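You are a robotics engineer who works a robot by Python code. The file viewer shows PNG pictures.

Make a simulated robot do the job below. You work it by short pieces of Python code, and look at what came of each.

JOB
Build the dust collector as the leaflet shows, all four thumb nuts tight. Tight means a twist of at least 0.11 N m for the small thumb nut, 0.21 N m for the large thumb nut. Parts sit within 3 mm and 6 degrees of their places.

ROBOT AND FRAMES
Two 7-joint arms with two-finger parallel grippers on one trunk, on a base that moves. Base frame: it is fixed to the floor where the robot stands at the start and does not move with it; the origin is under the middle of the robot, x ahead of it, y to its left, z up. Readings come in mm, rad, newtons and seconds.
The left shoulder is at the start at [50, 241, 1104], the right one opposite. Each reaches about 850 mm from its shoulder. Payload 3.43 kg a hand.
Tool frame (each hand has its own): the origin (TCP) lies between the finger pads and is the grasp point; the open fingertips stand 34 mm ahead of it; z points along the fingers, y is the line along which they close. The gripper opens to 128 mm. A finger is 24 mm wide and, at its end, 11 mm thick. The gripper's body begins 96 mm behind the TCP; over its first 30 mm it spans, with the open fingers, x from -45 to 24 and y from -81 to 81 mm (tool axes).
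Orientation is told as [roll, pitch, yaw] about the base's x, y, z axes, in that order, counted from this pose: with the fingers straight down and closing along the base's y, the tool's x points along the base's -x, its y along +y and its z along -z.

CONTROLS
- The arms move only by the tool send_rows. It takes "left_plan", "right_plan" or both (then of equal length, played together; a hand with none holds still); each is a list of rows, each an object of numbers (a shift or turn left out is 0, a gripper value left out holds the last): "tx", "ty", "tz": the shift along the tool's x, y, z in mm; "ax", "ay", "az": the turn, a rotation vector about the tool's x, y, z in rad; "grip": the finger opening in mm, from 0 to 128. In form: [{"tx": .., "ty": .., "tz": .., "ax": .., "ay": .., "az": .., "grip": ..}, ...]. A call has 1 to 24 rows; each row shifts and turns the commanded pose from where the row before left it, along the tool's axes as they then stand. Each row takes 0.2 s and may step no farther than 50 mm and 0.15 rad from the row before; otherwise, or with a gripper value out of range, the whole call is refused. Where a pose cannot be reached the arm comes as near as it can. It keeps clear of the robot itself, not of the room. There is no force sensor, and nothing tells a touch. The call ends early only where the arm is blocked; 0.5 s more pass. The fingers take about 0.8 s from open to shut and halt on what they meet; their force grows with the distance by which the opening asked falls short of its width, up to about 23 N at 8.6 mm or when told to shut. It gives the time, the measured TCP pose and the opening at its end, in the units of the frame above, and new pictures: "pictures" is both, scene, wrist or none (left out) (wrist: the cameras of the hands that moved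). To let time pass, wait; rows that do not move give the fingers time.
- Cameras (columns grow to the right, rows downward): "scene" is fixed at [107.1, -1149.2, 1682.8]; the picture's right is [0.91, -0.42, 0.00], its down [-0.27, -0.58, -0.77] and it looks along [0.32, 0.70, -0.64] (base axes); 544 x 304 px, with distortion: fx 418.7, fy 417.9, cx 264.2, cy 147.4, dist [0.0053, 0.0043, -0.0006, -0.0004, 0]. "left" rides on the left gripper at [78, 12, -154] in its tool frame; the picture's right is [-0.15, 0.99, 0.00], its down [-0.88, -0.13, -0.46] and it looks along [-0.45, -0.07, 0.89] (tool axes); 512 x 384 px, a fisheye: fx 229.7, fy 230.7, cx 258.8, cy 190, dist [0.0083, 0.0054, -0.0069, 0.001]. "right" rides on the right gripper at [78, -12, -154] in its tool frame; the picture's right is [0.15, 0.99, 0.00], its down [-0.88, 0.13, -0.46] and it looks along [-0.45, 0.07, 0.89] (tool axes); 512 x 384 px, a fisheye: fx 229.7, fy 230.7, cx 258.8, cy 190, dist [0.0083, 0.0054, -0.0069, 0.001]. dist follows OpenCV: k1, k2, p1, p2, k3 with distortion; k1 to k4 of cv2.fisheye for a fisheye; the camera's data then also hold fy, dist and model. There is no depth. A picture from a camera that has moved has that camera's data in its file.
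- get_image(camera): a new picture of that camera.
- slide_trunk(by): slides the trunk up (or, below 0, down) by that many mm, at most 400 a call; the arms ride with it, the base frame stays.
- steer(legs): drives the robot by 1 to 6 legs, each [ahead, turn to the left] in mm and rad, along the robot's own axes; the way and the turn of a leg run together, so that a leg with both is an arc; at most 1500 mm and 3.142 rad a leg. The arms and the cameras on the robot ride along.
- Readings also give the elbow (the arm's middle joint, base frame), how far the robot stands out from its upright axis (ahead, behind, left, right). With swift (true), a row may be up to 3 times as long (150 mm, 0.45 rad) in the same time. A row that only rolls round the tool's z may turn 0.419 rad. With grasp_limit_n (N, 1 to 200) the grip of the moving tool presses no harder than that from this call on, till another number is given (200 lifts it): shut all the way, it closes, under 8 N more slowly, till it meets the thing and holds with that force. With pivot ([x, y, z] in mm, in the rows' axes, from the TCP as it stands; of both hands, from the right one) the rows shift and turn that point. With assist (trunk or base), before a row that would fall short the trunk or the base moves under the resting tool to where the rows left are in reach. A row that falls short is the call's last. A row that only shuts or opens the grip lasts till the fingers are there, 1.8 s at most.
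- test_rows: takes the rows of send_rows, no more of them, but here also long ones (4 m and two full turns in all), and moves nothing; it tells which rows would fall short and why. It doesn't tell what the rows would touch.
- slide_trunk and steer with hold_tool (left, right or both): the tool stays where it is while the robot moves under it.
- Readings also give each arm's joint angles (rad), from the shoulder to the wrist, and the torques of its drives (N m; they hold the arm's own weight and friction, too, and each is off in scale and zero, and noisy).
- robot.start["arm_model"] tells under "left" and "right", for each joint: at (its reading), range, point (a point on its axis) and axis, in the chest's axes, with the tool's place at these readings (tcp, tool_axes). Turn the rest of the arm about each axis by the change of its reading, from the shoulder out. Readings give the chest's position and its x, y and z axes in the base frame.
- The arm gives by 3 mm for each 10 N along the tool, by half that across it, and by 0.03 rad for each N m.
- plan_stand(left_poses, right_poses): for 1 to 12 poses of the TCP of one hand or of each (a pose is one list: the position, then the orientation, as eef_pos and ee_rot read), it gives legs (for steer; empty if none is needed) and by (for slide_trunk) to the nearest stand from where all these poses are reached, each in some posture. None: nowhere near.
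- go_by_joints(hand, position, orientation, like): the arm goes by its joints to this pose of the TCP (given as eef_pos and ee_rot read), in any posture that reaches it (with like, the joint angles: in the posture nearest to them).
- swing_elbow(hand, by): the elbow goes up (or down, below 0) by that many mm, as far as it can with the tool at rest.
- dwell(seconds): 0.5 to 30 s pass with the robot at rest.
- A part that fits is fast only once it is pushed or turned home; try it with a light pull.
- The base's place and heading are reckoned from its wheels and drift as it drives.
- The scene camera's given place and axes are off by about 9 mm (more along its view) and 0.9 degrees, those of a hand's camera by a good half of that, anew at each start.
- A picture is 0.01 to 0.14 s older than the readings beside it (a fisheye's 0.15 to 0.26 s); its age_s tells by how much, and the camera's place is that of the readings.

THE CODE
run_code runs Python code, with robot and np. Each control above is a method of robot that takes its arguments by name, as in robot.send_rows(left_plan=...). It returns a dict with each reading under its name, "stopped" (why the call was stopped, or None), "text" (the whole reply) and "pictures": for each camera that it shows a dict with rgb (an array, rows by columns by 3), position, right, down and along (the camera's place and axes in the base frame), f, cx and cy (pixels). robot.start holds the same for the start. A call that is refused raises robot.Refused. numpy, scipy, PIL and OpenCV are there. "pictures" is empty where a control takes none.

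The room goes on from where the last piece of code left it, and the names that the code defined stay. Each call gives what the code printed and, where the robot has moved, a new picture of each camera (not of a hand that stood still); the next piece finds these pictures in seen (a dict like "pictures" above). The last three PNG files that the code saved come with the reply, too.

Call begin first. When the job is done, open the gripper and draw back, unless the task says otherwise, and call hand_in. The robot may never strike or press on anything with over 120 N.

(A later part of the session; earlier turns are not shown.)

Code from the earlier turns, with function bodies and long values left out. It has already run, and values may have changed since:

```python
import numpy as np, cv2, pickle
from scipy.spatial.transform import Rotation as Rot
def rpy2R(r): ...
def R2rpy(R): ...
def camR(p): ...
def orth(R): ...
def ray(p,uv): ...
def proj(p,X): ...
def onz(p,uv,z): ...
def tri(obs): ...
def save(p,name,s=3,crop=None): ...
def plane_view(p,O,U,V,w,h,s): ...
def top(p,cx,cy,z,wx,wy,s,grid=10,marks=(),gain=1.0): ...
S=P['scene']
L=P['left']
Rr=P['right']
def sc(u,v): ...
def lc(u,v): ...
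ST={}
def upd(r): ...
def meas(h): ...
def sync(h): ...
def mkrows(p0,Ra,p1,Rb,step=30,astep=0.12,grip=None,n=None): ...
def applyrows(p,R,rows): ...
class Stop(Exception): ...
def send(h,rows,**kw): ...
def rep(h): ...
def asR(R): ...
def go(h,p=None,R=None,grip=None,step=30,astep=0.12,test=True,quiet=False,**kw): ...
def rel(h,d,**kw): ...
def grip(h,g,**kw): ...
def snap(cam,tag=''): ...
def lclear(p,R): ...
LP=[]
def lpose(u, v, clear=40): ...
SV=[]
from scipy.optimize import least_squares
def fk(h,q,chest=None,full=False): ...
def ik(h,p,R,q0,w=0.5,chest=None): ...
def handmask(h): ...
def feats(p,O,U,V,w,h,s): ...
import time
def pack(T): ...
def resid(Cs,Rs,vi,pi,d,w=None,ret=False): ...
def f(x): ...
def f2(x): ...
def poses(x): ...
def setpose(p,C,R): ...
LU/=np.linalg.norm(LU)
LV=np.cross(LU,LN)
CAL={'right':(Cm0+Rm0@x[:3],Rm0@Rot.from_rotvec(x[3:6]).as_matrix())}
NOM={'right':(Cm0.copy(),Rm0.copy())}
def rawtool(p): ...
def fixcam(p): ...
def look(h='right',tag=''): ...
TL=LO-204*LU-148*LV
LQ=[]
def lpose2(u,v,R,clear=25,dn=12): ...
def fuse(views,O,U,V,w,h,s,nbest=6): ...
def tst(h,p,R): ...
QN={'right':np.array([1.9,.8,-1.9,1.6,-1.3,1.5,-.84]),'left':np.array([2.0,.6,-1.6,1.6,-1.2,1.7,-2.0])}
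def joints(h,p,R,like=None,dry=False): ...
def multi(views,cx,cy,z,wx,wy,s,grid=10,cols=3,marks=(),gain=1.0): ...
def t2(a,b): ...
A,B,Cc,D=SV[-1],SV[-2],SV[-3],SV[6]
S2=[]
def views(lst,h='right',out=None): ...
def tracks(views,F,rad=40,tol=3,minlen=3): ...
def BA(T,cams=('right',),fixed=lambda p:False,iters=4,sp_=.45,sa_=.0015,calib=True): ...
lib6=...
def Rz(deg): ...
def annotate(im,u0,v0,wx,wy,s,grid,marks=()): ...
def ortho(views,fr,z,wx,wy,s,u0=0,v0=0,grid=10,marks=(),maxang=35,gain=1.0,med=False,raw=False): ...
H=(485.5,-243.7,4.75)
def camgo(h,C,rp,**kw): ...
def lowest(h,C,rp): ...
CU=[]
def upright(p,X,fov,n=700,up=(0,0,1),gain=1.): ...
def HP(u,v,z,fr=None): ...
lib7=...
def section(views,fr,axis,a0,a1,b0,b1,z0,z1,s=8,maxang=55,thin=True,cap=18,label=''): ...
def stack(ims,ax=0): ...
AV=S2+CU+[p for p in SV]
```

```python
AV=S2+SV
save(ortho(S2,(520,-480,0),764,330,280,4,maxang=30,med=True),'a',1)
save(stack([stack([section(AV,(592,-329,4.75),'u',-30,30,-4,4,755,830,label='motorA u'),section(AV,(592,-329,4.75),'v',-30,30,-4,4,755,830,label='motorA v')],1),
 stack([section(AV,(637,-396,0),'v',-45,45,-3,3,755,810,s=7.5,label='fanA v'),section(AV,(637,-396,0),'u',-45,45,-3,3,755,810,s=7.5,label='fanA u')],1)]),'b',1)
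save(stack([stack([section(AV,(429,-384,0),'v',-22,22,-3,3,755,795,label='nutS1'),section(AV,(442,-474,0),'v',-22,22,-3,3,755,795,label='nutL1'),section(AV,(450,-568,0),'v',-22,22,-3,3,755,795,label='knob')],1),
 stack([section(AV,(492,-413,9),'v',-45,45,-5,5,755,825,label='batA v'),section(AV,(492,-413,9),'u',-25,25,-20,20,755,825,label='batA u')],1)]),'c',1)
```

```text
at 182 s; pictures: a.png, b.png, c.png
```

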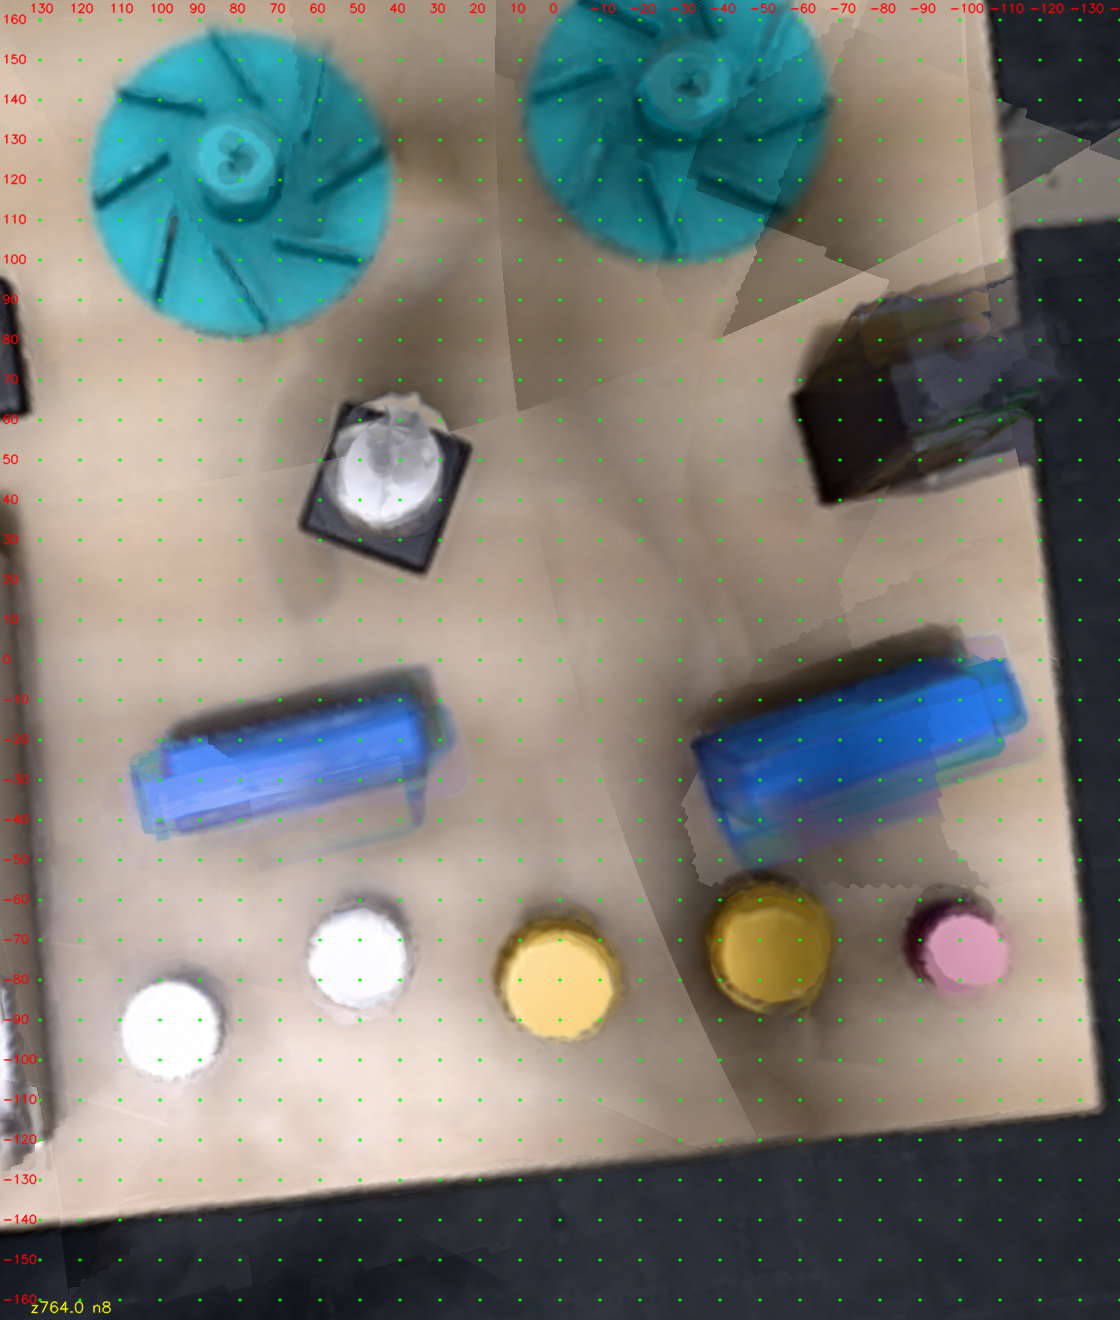

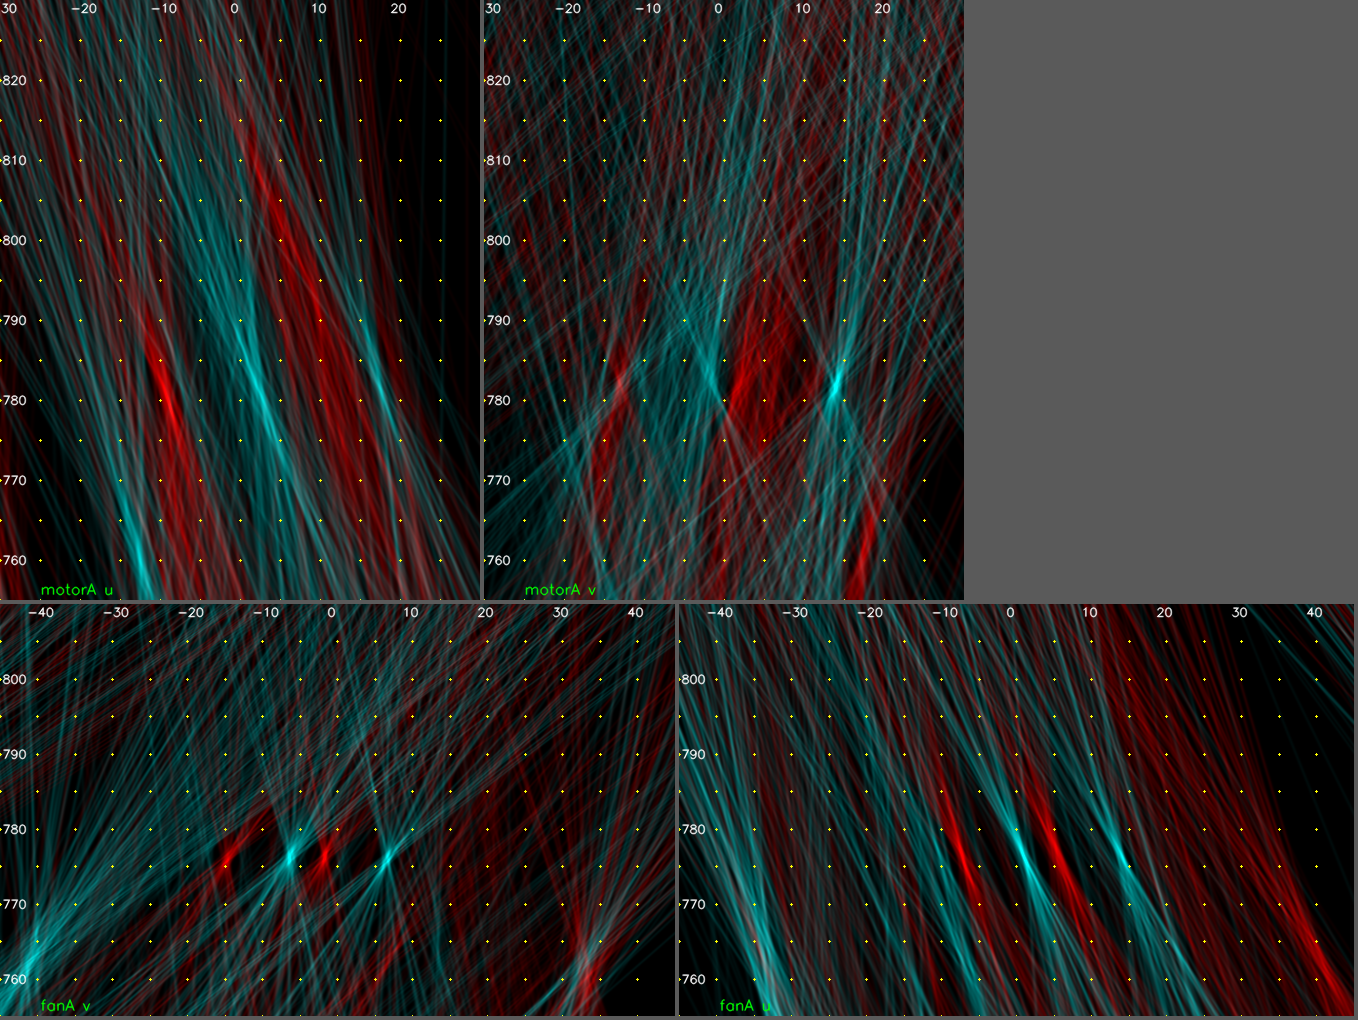

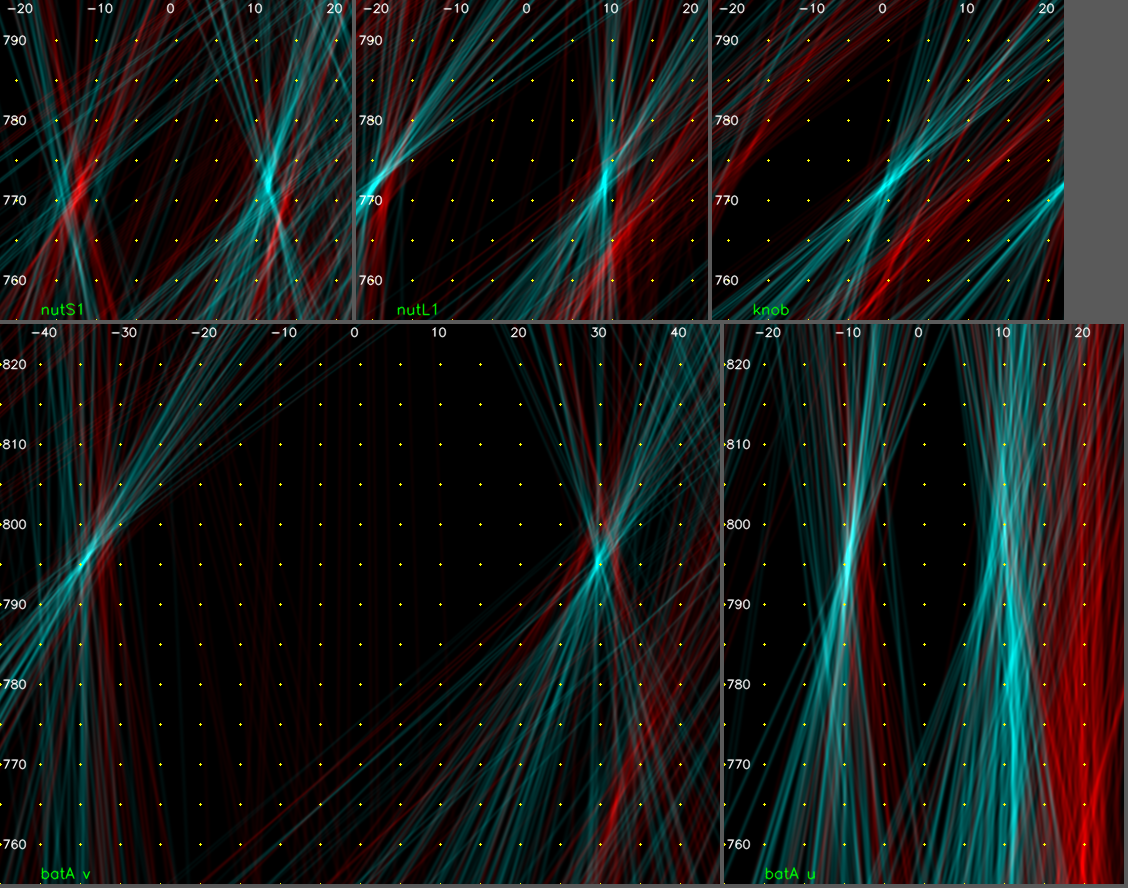

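```python
print(tri([(L,(220,40)),(Rr,(324,95)),(S,(163,262))]))
print(tri([(L,(298,29)),(Rr,(386,111)),(S,(143,211))]))
print(tri([(SV[4],t2(330,85)),(SV[-3],t2(307,153))]))
print('table leg', tri([(Rr,(213,123)),(S,(200,254))]),onz(Rr,(329,130),0),onz(Rr,(213,123),0))
print(robot.plan_stand(right_poses=[[655,-507,800,0,0,-1.5],[655,-507,900,0,0,-1.5],[670,10,820,0,0,-1.5],[420,-320,830,0,0,-1.5]])['text'])
save(S,'a',3,(0,100,300,304))
```

```text
(array([ 177.94, -132.12,  340.79]), [4.9, 7.9, 8.0])
(array([171.38, 146.84, 348.65]), [5.5, 8.0, 8.6])
(array([ 218.8 , -135.46,  457.74]), [3.2, 3.2])
table leg (array([ 263.19, -452.41,  735.85]), [12.5, 10.5]) [384.44  64.31   0.  ] [ 446.31 -577.59    0.  ]
legs: [[75.0, 0.0], [0.0, 0.524]]
by: 0.0
at 182 s; pictures: scene, a.png
```

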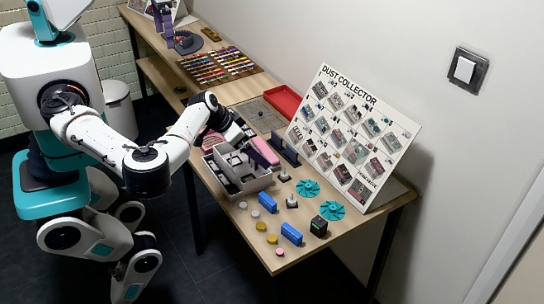

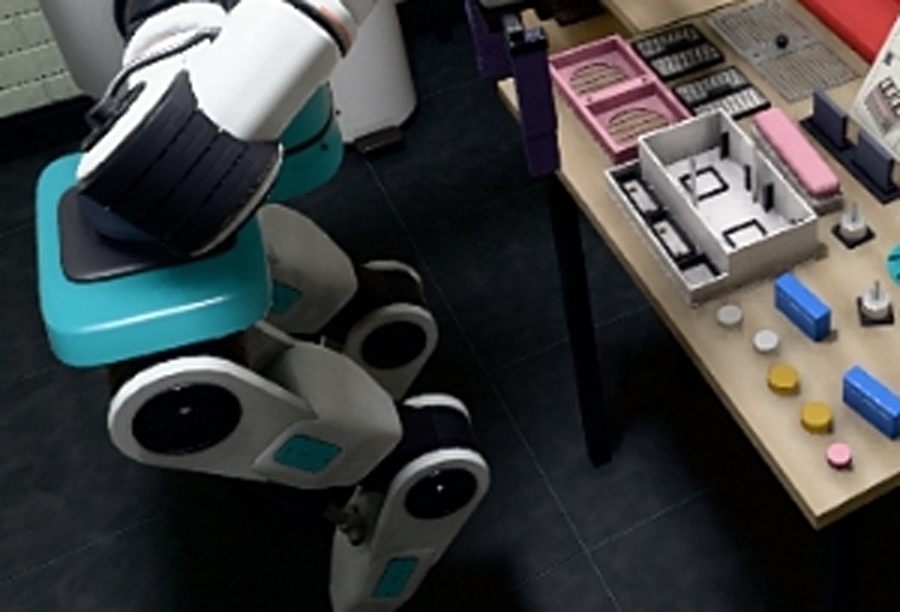

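```python
keys={'fan2':[657,-507,800],'fan2up':[657,-507,880],'grille':[670,10,810],'grilleup':[670,10,900],'ctrlbay':[421,-325,830],'bat1':[409,-188,820],'nutF':[450,-246,890],'nutS1':[429,-384,798],'knob':[448,-578,798],'filter2':[548,50,805]}
for dx in (60,85,105):
    ch=(np.array([dx,0,1104.5]),np.eye(3)); print(dx)
    for k,pp in keys.items():
        q,e=ik('right',np.array(pp,float),asR([0,0,-85]),QN['right'],chest=ch); print('  ',k,q,round(e,1))
```

```text
60
   fan2 [ 1.47  0.52 -1.85  0.14 -1.25  1.44 -2.04] 0.6
   fan2up [ 1.65  0.61 -1.89  0.33 -1.29  1.54 -1.95] 0.0
   grille [ 1.49 -0.36 -1.87  0.13 -1.32  1.45 -1.17] 4.1
   grilleup [ 1.65 -0.36 -1.84  0.13 -1.27  1.6  -1.17] 2.5
   ctrlbay [ 1.84  1.29 -2.01  2.15 -1.61  1.38 -0.8 ] 0.0
   bat1 [ 1.77  0.86 -1.97  2.22 -1.62  1.29 -0.32] 0.0
   nutF [ 1.93  1.01 -1.93  2.09 -1.42  1.44 -0.62] 0.0
   nutS1 [ 1.79  1.38 -2.05  2.03 -1.65  1.31 -1.01] 0.0
   knob [ 1.79  1.48 -2.03  1.45 -1.52  1.33 -1.69] 0.0
   filter2 [ 1.63 -0.04 -1.89  1.18 -1.38  1.3  -0.48] 0.0
85
   fan2 [ 1.56  0.78 -1.91  0.66 -1.3   1.35 -1.8 ] 0.0
   fan2up [ 1.72  0.8  -1.92  0.71 -1.32  1.5  -1.78] 0.0
   grille [ 1.56 -0.15 -1.88  0.61 -1.32  1.39 -0.92] 0.0
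   grilleup [ 1.72 -0.14 -1.83  0.64 -1.26  1.52 -0.91] 0.0
   ctrlbay [ 1.84  1.36 -2.01  2.25 -1.64  1.4  -0.78] 0.0
   bat1 [ 1.76  0.89 -1.97  2.31 -1.65  1.3  -0.25] 0.0
   nutF [ 1.95  1.05 -1.92  2.19 -1.43  1.45 -0.57] 0.0
   nutS1 [ 1.79  1.46 -2.05  2.12 -1.69  1.33 -1.  ] 0.0
   knob [ 1.79  1.57 -2.01  1.54 -1.56  1.35 -1.68] 0.0
   filter2 [ 1.65 -0.01 -1.89  1.3  -1.4   1.28 -0.38] 0.0
105
   fan2 [ 1.6   0.88 -1.94  0.85 -1.33  1.33 -1.72] 0.0
   fan2up [ 1.77  0.9  -1.94  0.89 -1.34  1.48 -1.71] 0.0
   grille [ 1.59 -0.07 -1.89  0.82 -1.33  1.36 -0.8 ] 0.0
   grilleup [ 1.75 -0.06 -1.83  0.84 -1.26  1.49 -0.8 ] 0.0
   ctrlbay [ 1.84  1.41 -2.01  2.32 -1.66  1.42 -0.76] 0.0
   bat1 [ 1.76  0.91 -1.97  2.38 -1.68  1.31 -0.19] 0.0
   nutF [ 1.96  1.09 -1.92  2.26 -1.44  1.46 -0.53] 0.0
   nutS1 [ 1.78  1.53 -2.04  2.18 -1.72  1.35 -0.99] 0.0
   knob [ 1.78  1.64 -1.99  1.61 -1.59  1.36 -1.68] 0.0
   filter2 [ 1.66  0.01 -1.89  1.4  -1.42  1.27 -0.31] 0.0
at 182 s; pictures: none, as the robot has not moved
```

```python
go('right',[470,-300,980],[0,-10,-10]); go('right',[420,-330,980],[0,0,-85])
r=upd(robot.steer(legs=[[85,0]])); print(r['text'])
upd(robot.dwell(seconds=1)); sync('right'); sync('left')
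p=look(); save(top(p,485,-243,818.5,200,260,5),'a',1)
```

```text
right at [ 470.1 -300.1  979. ] rpy [-0.11 -9.85 -9.85] err [ 0.1 -0.1 -1. ] aerr [-0.09  0.16  0.13] open 128.1
right at [ 419.8 -329.4  978.8] rpy [  0.17   0.11 -84.91] err [-0.2  0.6 -1.2] aerr [ 0.13 -0.16  0.09] open 128.1
time_s: 186.8
left_eef_pos: [483.2, 200.7, 1080.0]
left_ee_rot: [0.0, -0.001, 0.0]
left_opening: 128.2
left_joint angles: [2.122, 0.784, -1.578, 1.798, -1.093, 1.845, -2.059]
left_joint torques: [10.44, -1.18, 5.16, -2.93, 0.03, 0.16, -0.1]
left_elbow: [334.1, 445.0, 1224.9]
right_eef_pos: [503.2, -330.8, 977.7]
right_ee_rot: [0.001, 0.001, -1.48]
right_opening: 128.1
right_joint angles: [2.012, 1.131, -1.756, 1.862, -1.33, 1.723, -0.93]
right_joint torques: [10.01, -2.68, 6.14, -1.51, -0.03, 0.02, 0.04]
right_elbow: [271.3, -515.2, 1162.6]
trunk travel left (down, up): [-275.0, 126.0]
robot x, y, heading: [86.5, 0.5, -0.002]
stands out: [502.0, 280.0, 507.0, 579.0]
chest position: [83.4, 0.3, 1104.6]
chest axes: [[1.0, -0.0008, -0.0004], [0.0008, 1.0, 0.0], [0.0004, 0.0, 1.0]]
at 188 s; pictures: scene, right, left, a.png
```

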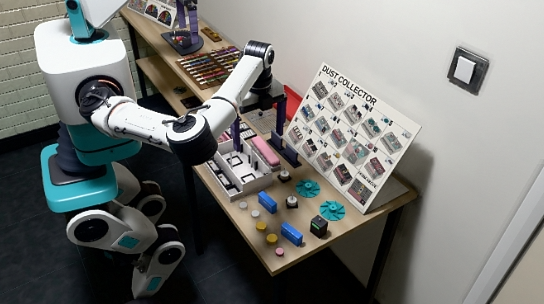

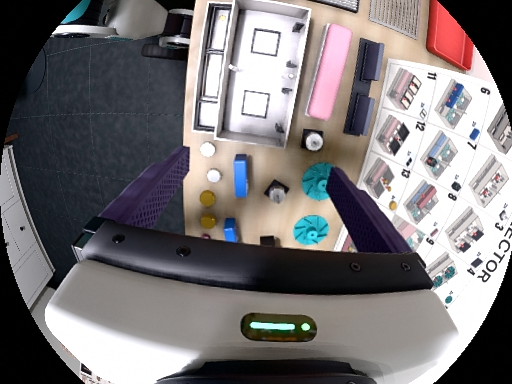

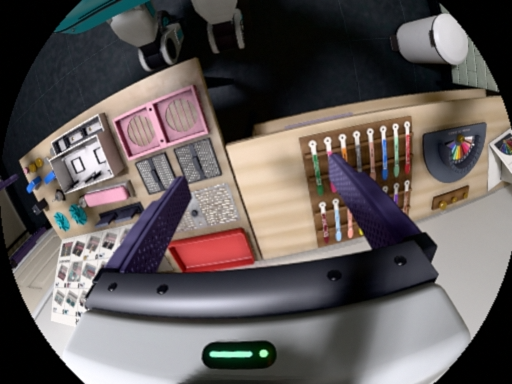

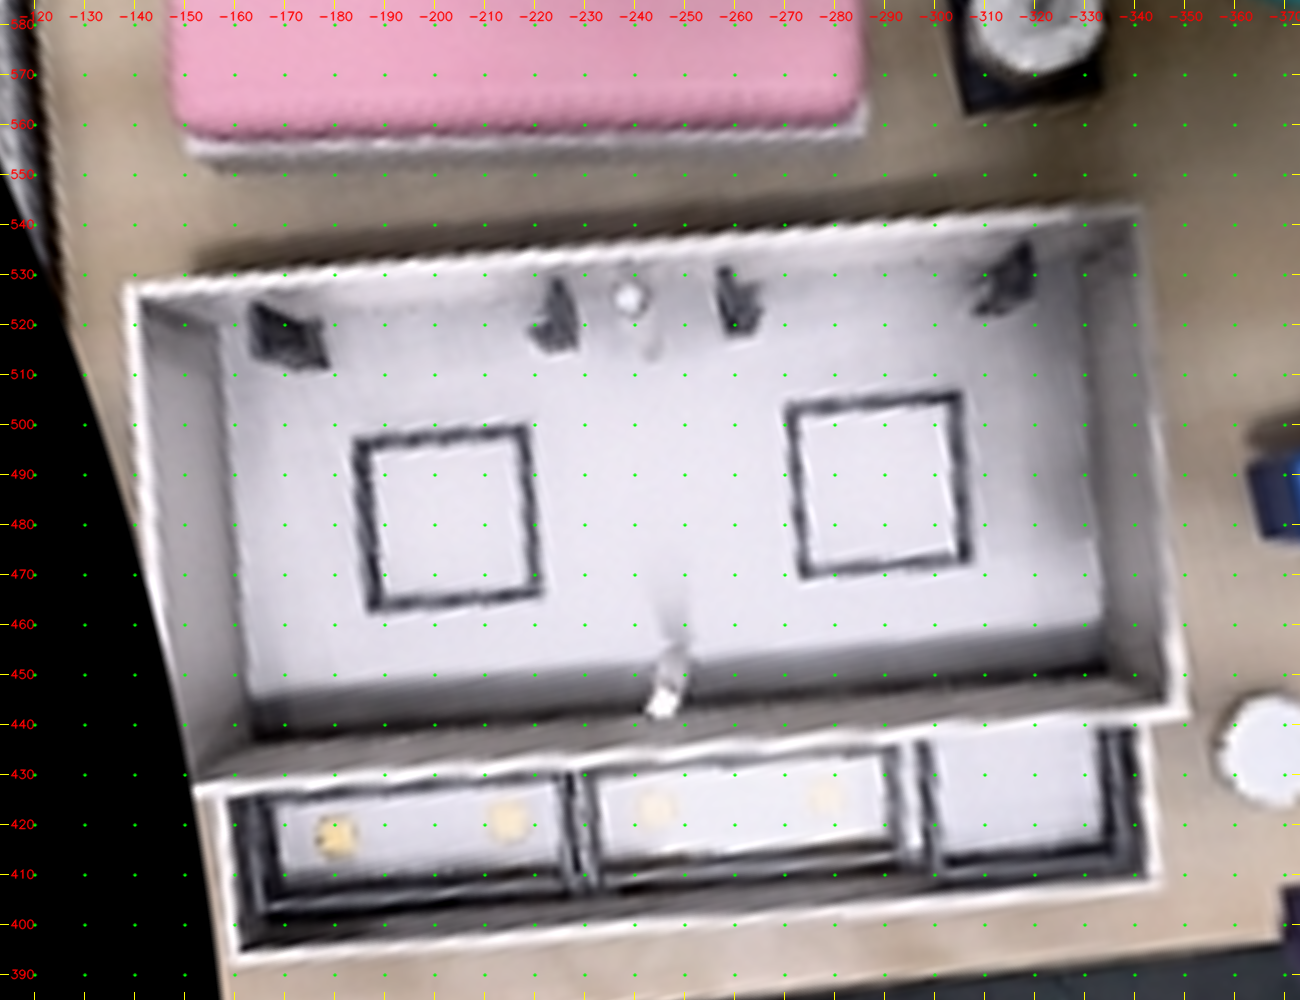

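```python
S3=[p]
print('other table corner',tri([(B,t2(764,299)),(seen['left'],(227,146)),(L,lc(1025,460))]))
views([([560,-470,890],[0,0,-30]),([660,-480,890],[0,0,-40]),([600,-560,890],[0,0,-85]),([470,-540,890],[0,0,-85]),([600,-420,890],[0,0,-85]),([490,-360,905],[0,0,-85]),([620,-300,905],[0,0,-85]),([490,-250,905],[0,0,-85]),([620,-170,905],[0,0,-85]),([640,-30,905],[0,0,-85]),([480,-60,905],[0,0,-85]),([560,-40,905],[0,0,0]),([560,-240,905],[0,0,0]),([560,-240,905],[0,0,-90]),
([600,-240,905],[0,0,-175]),([620,-30,905],[0,0,-175]),([440,-30,905],[0,0,-175]),([420,-240,905],[0,0,-175]),([420,-480,890],[0,0,-175]),([600,-460,890],[0,0,-175]),([520,-420,900],[0,0,-265])],out=S3)
print(len(S3),ST['right_joint angles'])
go('right',[480,-450,950],[0,0,-175]);go('right',[430,-560,1000],[0,0,-85])
```

```text
other table corner (array([528.67, 123.67, 752.03]), [1.7, 1.5, 2.2])
22 [1.962, 1.265, -1.944, 1.733, -1.461, 1.55, 1.923]
right at [ 479.4 -450.8  949.7] rpy [   0.      0.23 -174.75] err [-0.6 -0.8 -0.3] aerr [ 0.02 -0.23  0.25] open 128.1
right at [ 428.6 -560.9 1001.5] rpy [  0.29   0.17 -84.74] err [-1.4 -0.9  1.5] aerr [ 0.2  -0.27  0.26] open 128.1
at 247 s; pictures: scene, right
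```

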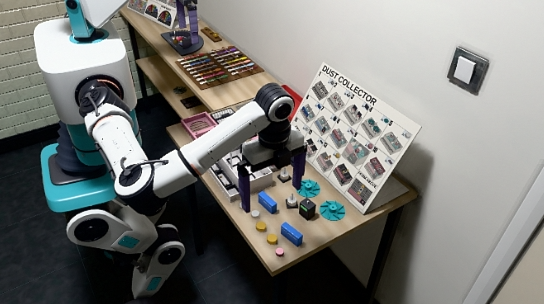

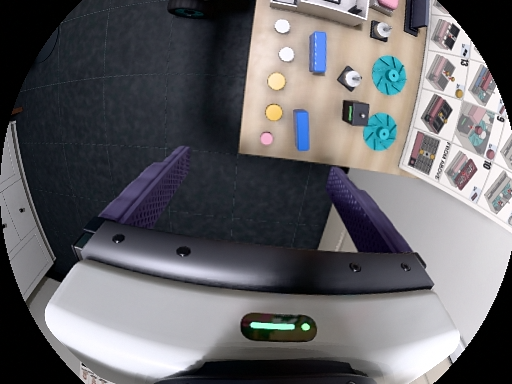

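```python
SL=[]
go('left',[480,50,960],[0,0,0])
views([([520,0,910],[0,0,0]),([500,-160,910],[0,0,0]),([580,-60,910],[0,-20,0]),([500,-130,910],[-25,0,0]),([500,-130,910],[0,0,45]),([480,-150,910],[0,0,90]),([520,-80,910],[0,15,90]),([460,-120,910],[0,0,135]),([430,-170,910],[0,0,180]),([520,-50,910],[0,0,180]),([450,-120,920],[20,0,180]),([480,-120,920],[0,0,225]),([480,-180,910],[0,0,270]),([500,-200,910],[0,-25,270])],'left',SL)
print(len(SL),ST['left_joint angles'],ST['left_elbow'])
```

```text
left at [479.6  50.8 959.7] rpy [ 0.23 -0.06  0.17] err [-0.4  0.8 -0.3] aerr [ 0.23 -0.06  0.17] open 128.2
TEST left hand would fall short: row 6, 7 (row 6: the arm would meet the robot's body; short by 4.0 mm and 0.052 rad; no clear posture reaches the last pose from here; it does with the tool turned by [-0.192, -0.192, 0.0] rad about the base axes; with assist the robot looks for a place from which the rows are in reach)
skip [480, -180, 910] [0, 0, 270]
13 [1.747, -0.096, -1.717, 1.346, -1.278, 1.025, 2.953] [436.3, 192.6, 1153.3]
at 277 s; pictures: scene, left
```

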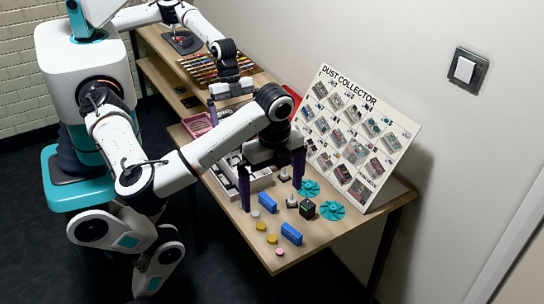

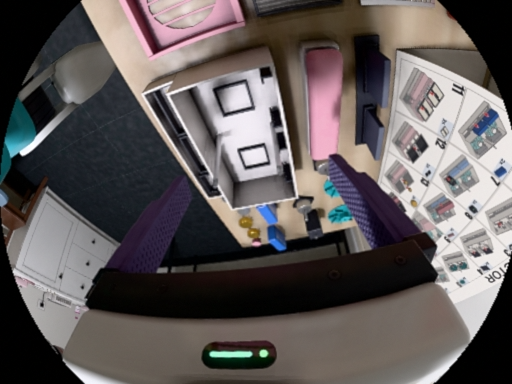

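```python
go('left',[500,-50,980],[0,0,180]);go('left',[480,100,980],[0,0,90]);go('left',[470,230,1000],[0,0,0])
t=time.time()
RmL=orth(np.mean([p['R'].T@p['Rc0'] for p in SL],0)); CmL=np.mean([p['R'].T@(p['pos0']-p['tcp']) for p in SL],0); print(CmL)
NOM['left']=(CmL,RmL); CAL['left']=(CmL.copy(),RmL.copy())
for p in SL: fixcam(p)
V3=S3+SL
for p in V3: p['F']=feats(p,[720,150,770],[0,-1,0],[-1,0,0],800,420,1.5)
T1=tracks(V3,[p['F'] for p in V3],tol=5); print(len(T1),time.time()-t)
T2=tracks(V3,[feats(p,TL-10*LU-10*LV,LU,LV,440,320,1.5) for p in V3],15,tol=5); print(len(T2),time.time()-t)
X,vs,free,e=BA(T1+T2[::2],cams=('right','left')); print(time.time()-t, CAL)
```

```text
left at [500.5 -50.5 980.5] rpy [  0.06   0.23 179.79] err [ 0.5 -0.5  0.5] aerr [-0.06 -0.23 -0.21] open 128.2
left at [481.1 101.4 980.5] rpy [ 0.29  0.11 89.55] err [1.1 1.4 0.5] aerr [-0.11  0.29 -0.45] open 128.2
left at [471.6 229.1 999.1] rpy [-0.29  0.23 -0.34] err [ 1.6 -0.9 -0.9] aerr [-0.29  0.23 -0.34] open 128.2
[  77.08   11.49 -153.49]
719 75.04666924476624
1444 92.57916021347046
median px 0.18886745054677667 n 6757 pose corr std [0.31 0.25 0.35] [0.04 0.04 0.04]
right cal change [ 0.17 -0.18  1.14] [-0.    0.01 -0.04] sd [0.19 0.17 0.7 ]
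left cal change [3.03 3.04 1.25] [ 0.09 -0.22  0.2 ] sd [0.22 0.2  0.69]
116.01839518547058 {'right': (array([  75.16,  -12.04, -157.26]), array([[ 0.15, -0.88, -0.45],
       [ 0.99,  0.13,  0.07],
       [-0.  , -0.46,  0.89]])), 'left': (array([  80.11,   14.54, -152.24]), array([[-0.15, -0.88, -0.45],
       [ 0.99, -0.13, -0.07],
       [ 0.  , -0.45,  0.89]]))}
at 287 s; pictures: scene, left
```

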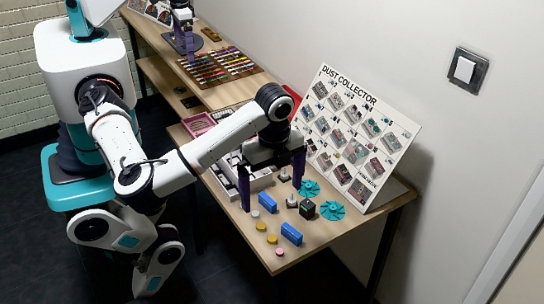

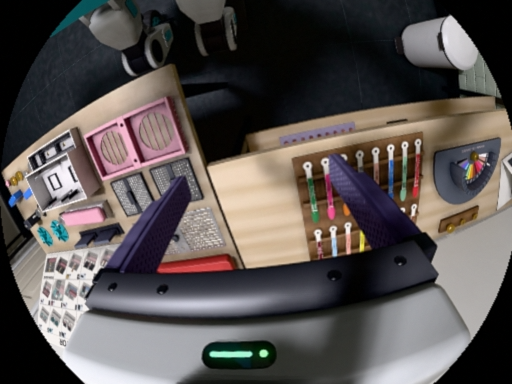

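```python
CAL['right']=(np.array([75.05,-11.92,-158.35]),CAL['right'][1])
X,vs,free,e=BA(T1+T2[::2],cams=('left',)); print(CAL['left'][0])
# old -> new frame
t=time.time()
TJ=tracks(S2+S3,[p['F'] for p in S2+S3],tol=5,minlen=6)
ids2=set(p['id'] for p in S2); PA=[];PB=[]
for X_,o in TJ:
    a=[q for q in o if q[0]['id'] in ids2]; b=[q for q in o if q[0]['id'] not in ids2]
    if len(a)>=3 and len(b)>=3:
        xa,ea=tri(a); xb,eb=tri(b)
        if max(ea+eb)<1: PA.append(xa);PB.append(xb)
PA=np.array(PA);PB=np.array(PB); c=np.array([500,-250,780.])
s=least_squares(lambda x:(((PA-c)@Rot.from_rotvec([0,0,x[3]]).as_matrix().T+c+x[:3]-PB)*[1,1,.4]).ravel(),np.zeros(4),loss='soft_l1',f_scale=.2)
print(len(PA),s.x[:3],np.degrees(s.x[3]),np.median(np.abs(s.fun.reshape(-1,3)),0),time.time()-t)
Rj=Rot.from_rotvec([0,0,s.x[3]]).as_matrix()
for p in S2+SV+CU+LQ+LP:
    if not p.get('moved'): setpose(p,Rj@(p['position']-c)+c+s.x[:3],Rj@camR(p)); p['moved']=True
h_=Rj@(np.array([485.5,-243.9,780])-c)+c+s.x[:3]; H=(h_[0],h_[1],4.75+np.degrees(s.x[3])); print(H)
GV=S2+S3
save(ortho(S3,H,819,170,230,6,-20,0,maxang=50),'a',1)
```

```text
median px 0.18882860489025913 n 6757 pose corr std [0.31 0.28 0.36] [0.04 0.04 0.04]
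left cal change [-0.01  0.07 -1.01] [-0.   -0.01  0.  ] sd [0.22 0.2  0.2 ]
[  80.1    14.6  -153.26]
82 [-0.38  0.17 -0.16] 0.04009361868245388 [0.39 0.4  0.27] 134.33347392082214
(np.float64(485.1206836637527), np.float64(-243.73781389243052), np.float64(4.790093618682454))
at 287 s; pictures: a.png
```

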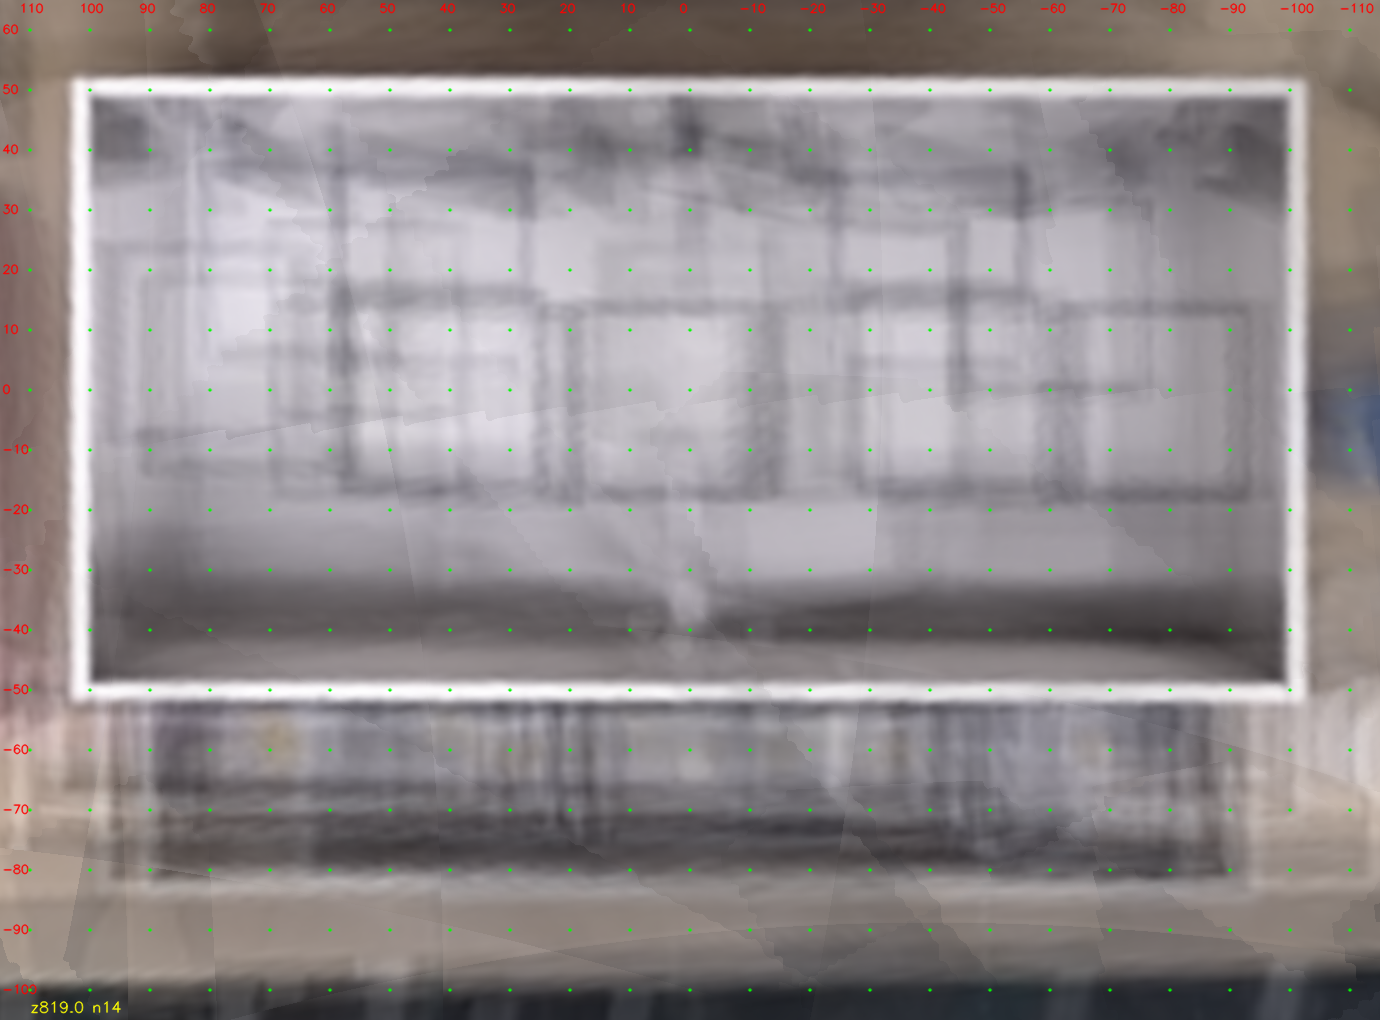

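```python
lib8=r'''
def circ(x,y,z,r,n=36):
    a=np.arange(n)*2*np.pi/n; N=np.c_[np.cos(a),np.sin(a),0*a]; return np.array([x,y,z])+r*N,N
def rect(x,y,z,yaw,a,b,step=3,inset=2.5):
    """a: size along u, b: size along v"""
    P=[];N=[]
    na=max(3,int(round((a-2*inset)/step))); nb=max(3,int(round((b-2*inset)/step)))
    return rectn(x,y,z,yaw,a,b,na,nb,inset)
def rectn(x,y,z,yaw,a,b,na,nb,inset=2.5):
    ta=np.linspace(-a/2+inset,a/2-inset,na); tb=np.linspace(-b/2+inset,b/2-inset,nb)
    P=np.vstack([np.c_[ta,0*ta+b/2,0*ta],np.c_[ta,0*ta-b/2,0*ta],np.c_[0*tb+a/2,tb,0*tb],np.c_[0*tb-a/2,tb,0*tb]])
    N=np.vstack([np.tile([0,1,0],(na,1)),np.tile([0,-1,0],(na,1)),np.tile([1,0,0],(nb,1)),np.tile([-1,0,0],(nb,1))])
    R=Rz(yaw); return P@R.T+[x,y,z],N@R.T
def edgefind(p,P,N,sr,pol=None,thr=6):
    """returns 3D-offset along N of best edge, strength"""
    t=np.linspace(-sr-.5,sr+.5,41); Tn=np.cross(N,[0,0,1.]); Tn[np.linalg.norm(Tn,axis=1)<.5]=0
    f=p.setdefault('f32',p['rgb'].astype(np.float32)); g=0
    for k in(-.8,0,.8):
        uv=proj(p,P[:,None]+t[None,:,None]*N[:,None]+k*Tn[:,None]).astype(np.float32)
        g=g+cv2.remap(f,uv[...,0],uv[...,1],cv2.INTER_CUBIC)/3
    m=cv2.remap(p['mask'] if 'mask' in p else HM[p['cam']],uv[...,0],uv[...,1],cv2.INTER_NEAREST).min(1)>250
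    px=np.linalg.norm(uv[:,-1]-uv[:,0],axis=1)/40
    gr=(g[:,4:]-g[:,:-4])/(4*px[:,None,None]); tt=t[2:-2]
    if pol is None: mag=np.linalg.norm(gr,axis=2)/1.7
    else:
        pol=np.asarray(pol,float)
        mag=np.maximum(gr@pol/np.abs(pol).sum(),0) if pol.shape==(3,) else np.maximum(gr.mean(2)*pol[:,None],0)
    sc=mag*np.exp(-.5*(tt/(sr*1.0))**2); pk=np.zeros_like(sc,bool); pk[:,1:-1]=(mag[:,1:-1]>=mag[:,:-2])&(mag[:,1:-1]>mag[:,2:])
    k=(sc*pk).argmax(1); i=np.arange(len(P)); st=mag[i,k]*pk[i,k]
    W=np.maximum(mag-.6*st[:,None],0)*(np.abs(tt[None]-tt[k][:,None])*px[:,None]/(t[1]-t[0])<1.2)
    off=(W*tt).sum(1)/(W.sum(1)+1e-9)
    return off,st,m&(st>thr)
HM={h:handmask(h) for h in('left','right')}
def fit(model,x0,views,free=None,srs=(3,2,1.3,1.3),maxang=50,vis=None,prior=None,show=True,thr=6):
    x=np.array(x0,float); free=np.arange(len(x)) if free is None else np.array(free)
    for sr in srs:
        o=model(x); P,N=o[:2]; pol=o[2] if len(o)>2 else None; c=P.mean(0); I=[];Cn=[];Nn=[]; nv=0
        for p in views:
            dv=p['position']-c
            if np.degrees(np.arctan2(np.hypot(*dv[:2]),dv[2]))>maxang: continue
            off,st,ok=edgefind(p,P,N,sr,pol,thr)
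            if vis is not None: ok&=vis(p,P,N)
            i=np.where(ok)[0]
            if len(i)<3: continue
            E=P[i]+off[i,None]*N[i]; T=o[3][i] if len(o)>3 else np.cross(N[i],[0,0,1.]); n=np.cross(E-p['position'],T); n/=np.linalg.norm(n,axis=1)[:,None]
            I.append(i);Cn.append(E);Nn.append(n); nv+=1
        I=np.concatenate(I);E=np.vstack(Cn);n=np.vstack(Nn)
        def f(y):
            xx=x.copy(); xx[free]=y; r=((model(xx)[0][I]-E)*n).sum(1)
            return np.r_[r,(y-np.array(x0,float)[free])*(.02 if prior is None else np.asarray(prior)[free])]
        s=least_squares(f,x[free],loss='cauchy',f_scale=.15*sr); x[free]=s.x
    r=s.fun[:len(I)]
    if show: print('fit',np.round(x,2),'views',nv,'pts',len(I),'med',round(float(np.median(np.abs(r))),2))
    return x
def far(p,P,N): return ((P-p['position'])*N).sum(1)/np.linalg.norm(P-p['position'],axis=1)>-0.03
def mcirc(x): return circ(*x)
def mrect(na,nb,inset=2.5): return lambda x: rectn(*x,na,nb,inset)
def mrim(x):
    P,N=rectn(x[0],x[1],x[2],x[3],104+x[4],206+x[4],24,48,4); P2,N2=rectn(x[0],x[1],x[2],x[3],98-x[4],200-x[4],24,48,4)
    return np.vstack([P,P2]),np.vstack([N,-N2]),-np.ones(len(P)*2)
'''
open('lib8.py','w').write(lib8); exec(lib8)
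fit(mrim,[H[0],H[1],819,H[2],0],S3); fit(mrim,[H[0],H[1],819,H[2],0],S2); fit(mrim,[H[0],H[1],819,H[2],0],SL)
PT={}
for k,x0 in dict(motA=[596,-328,782,13.5],motB=[564,-436,782,13.5],fanA=[640.5,-400,776.5,11],fanB=[656.5,-508,776.5,11],nS1=[429,-384,772,12],nS2=[446,-429.5,772,12],nL1=[440.5,-479,772,15],nL2=[449,-531,772,15],knob=[448,-578,773,10]).items():
    print(k,end=' '); PT[k]=fit(mcirc,x0,GV,srs=(4,3,2,1.3,1.3))
for k,x0 in dict(fanAd=[640.5,-400,764,37],fanBd=[656.5,-508,764,37],fanAh=[640.5,-400,776.5,2.6],fanBh=[656.5,-508,776.5,2.6]).items():
    print(k,end=' '); PT[k]=fit(mcirc,x0,GV,srs=(2,1.3,1.3))
save(stack([stack([ortho(GV,(x_[0],x_[1],0),x_[2],44,44,7,marks=[circ(0,0,0,x_[3])[0]],maxang=40) for k,x_ in list(PT.items())[i:i+4]],1) for i in (0,4,8)]),'a',1)
```

```text
fit [ 485.18 -243.54  818.68    4.73   -0.04] views 17 pts 3275 med 0.21
fit [ 485.11 -243.53  818.6     4.75   -0.02] views 26 pts 5324 med 0.22
fit [ 485.06 -243.38  818.72    4.73    0.3 ] views 13 pts 3080 med 0.2
motA fit [ 595.67 -327.85  781.06   13.76] views 39 pts 1230 med 0.23
motB fit [ 562.94 -436.2   781.06   13.82] views 32 pts 1097 med 0.24
fanA fit [ 640.26 -399.68  775.71   10.93] views 25 pts 757 med 0.15
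fanB fit [ 659.   -509.55  775.66   10.94] views 20 pts 663 med 0.19
nS1 fit [ 428.16 -384.02  771.07   11.82] views 29 pts 951 med 0.32
nS2 fit [ 445.98 -429.89  770.99   11.95] views 28 pts 927 med 0.32
nL1 fit [ 440.77 -478.39  772.98   14.04] views 29 pts 968 med 0.37
nL2 fit [ 449.33 -530.79  772.95   13.98] views 23 pts 817 med 0.38
knob fit [ 448.36 -577.88  772.22   10.61] views 19 pts 650 med 0.34
fanAd fit [ 640.11 -399.66  761.42   37.85] views 34 pts 887 med 0.22
fanBd fit [ 658.87 -509.6   761.02   38.01] views 26 pts 749 med 0.27
fanAh fit [ 640.18 -399.68  775.88    2.53] views 21 pts 742 med 0.16
fanBh fit [ 658.93 -509.59  775.71    2.54] views 20 pts 686 med 0.17
at 287 s; pictures: a.png
```

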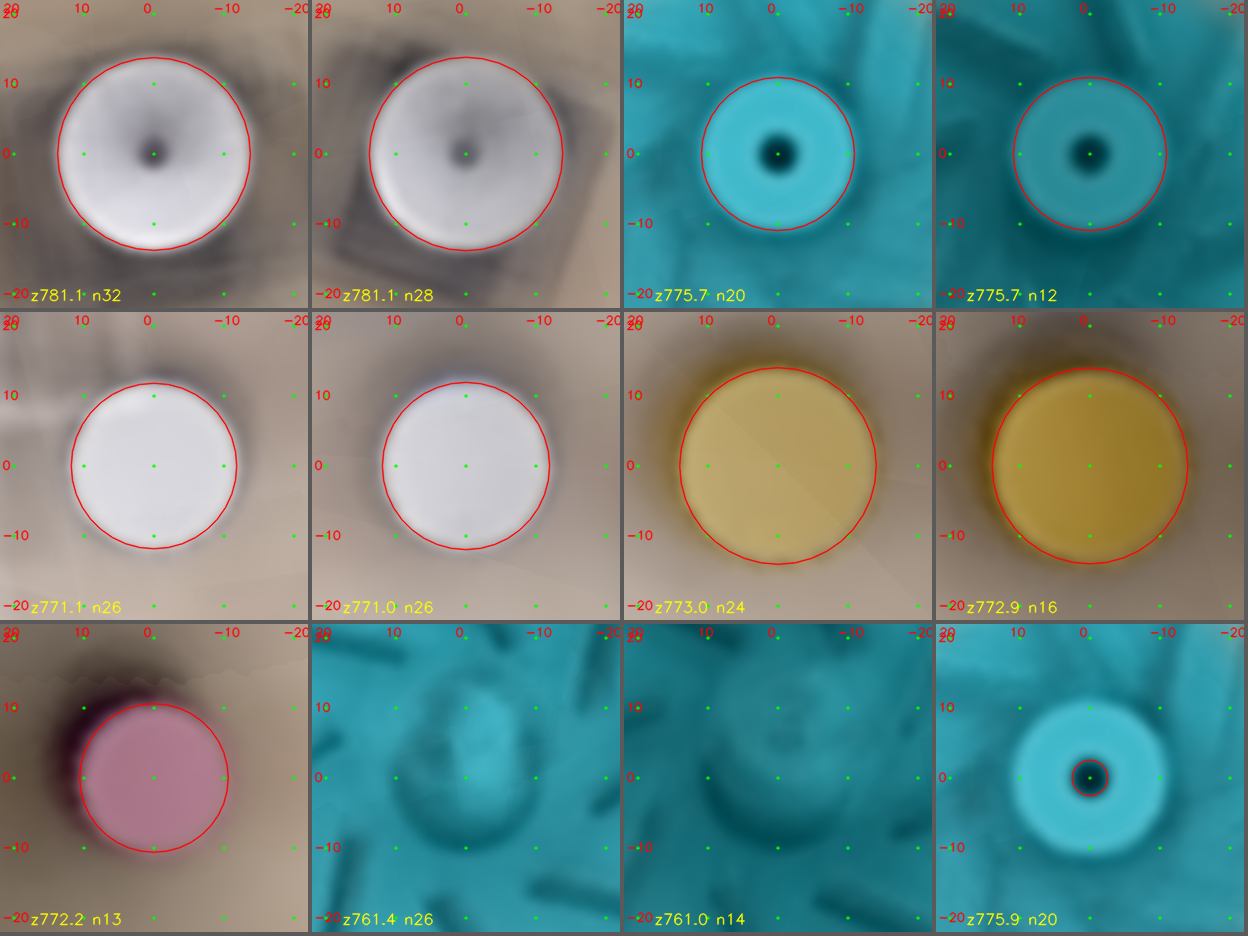

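```python
H=(485.15,-243.53,4.74)
def mline(x):
    t=np.linspace(-200,200,80); R=Rz(x[2]); P=np.array([x[0],-330,x[1]])+t[:,None]*R[:,1]; return P,np.tile(-R[:,0],(80,1)),-np.ones(80)
fit(mline,[378,761,6],GV,srs=(6,4,2,1.3),maxang=60)
for k,x0,na,nb in [('batA',[492.3,-414.8,796,10,19,64],4,18),('batB',[499,-549,796,16,19,64],4,18),('motAb',[595.67,-327.85,764,7,34,34],10,10),('motBb',[562.94,-436.2,764,-19,34,34],10,10),('ctrl',[580,-560,808,14,28,36],8,10)]:
    print(k,end=' '); PT[k]=fit(mrect(na,nb),x0,GV,srs=(4,3,2,1.3,1.3),vis=far)
save(stack([stack([ortho(GV,(x_[0],x_[1],x_[3]),x_[2],50,80,6,marks=[rectn(0,0,0,0,x_[4],x_[5],2,2,0)[0][[0,1,3,2]]],maxang=45,gain=1.3) for x_ in [PT[k] for k in ks]],1) for ks in (['batA','batB','ctrl'],['motAb','motBb'])]),'a',1)
save(ortho(GV,(620,-215,4.74),800,130,200,6.5,maxang=35,gain=1.4),'b',1)
save(stack([stack([section(GV,(620,-215,4.74),'u',-60,60,25,55,755,825,label='u @ plate1'),],1),section(GV,(590,-215,3),'v',-90,90,-8,8,755,825,s=7.5,label='cover v')]),'c',1)
```

```text
fit [375.11 759.58   6.14] views 44 pts 1808 med 0.22
batA fit [ 492.81 -413.77  795.38   13.61   19.81   65.64] views 32 pts 749 med 0.2
batB fit [ 500.95 -547.53  794.98   18.33   19.82   64.47] views 19 pts 478 med 0.22
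motAb fit [ 595.63 -327.77  766.12    8.17   34.11   34.32] views 40 pts 749 med 0.37
motBb fit [ 562.84 -436.08  766.81  -20.11   33.75   33.78] views 31 pts 651 med 0.31
ctrl fit [ 578.24 -560.74  808.93   17.18   29.18   36.17] views 13 pts 232 med 0.34
at 287 s; pictures: a.png, b.png, c.png
```

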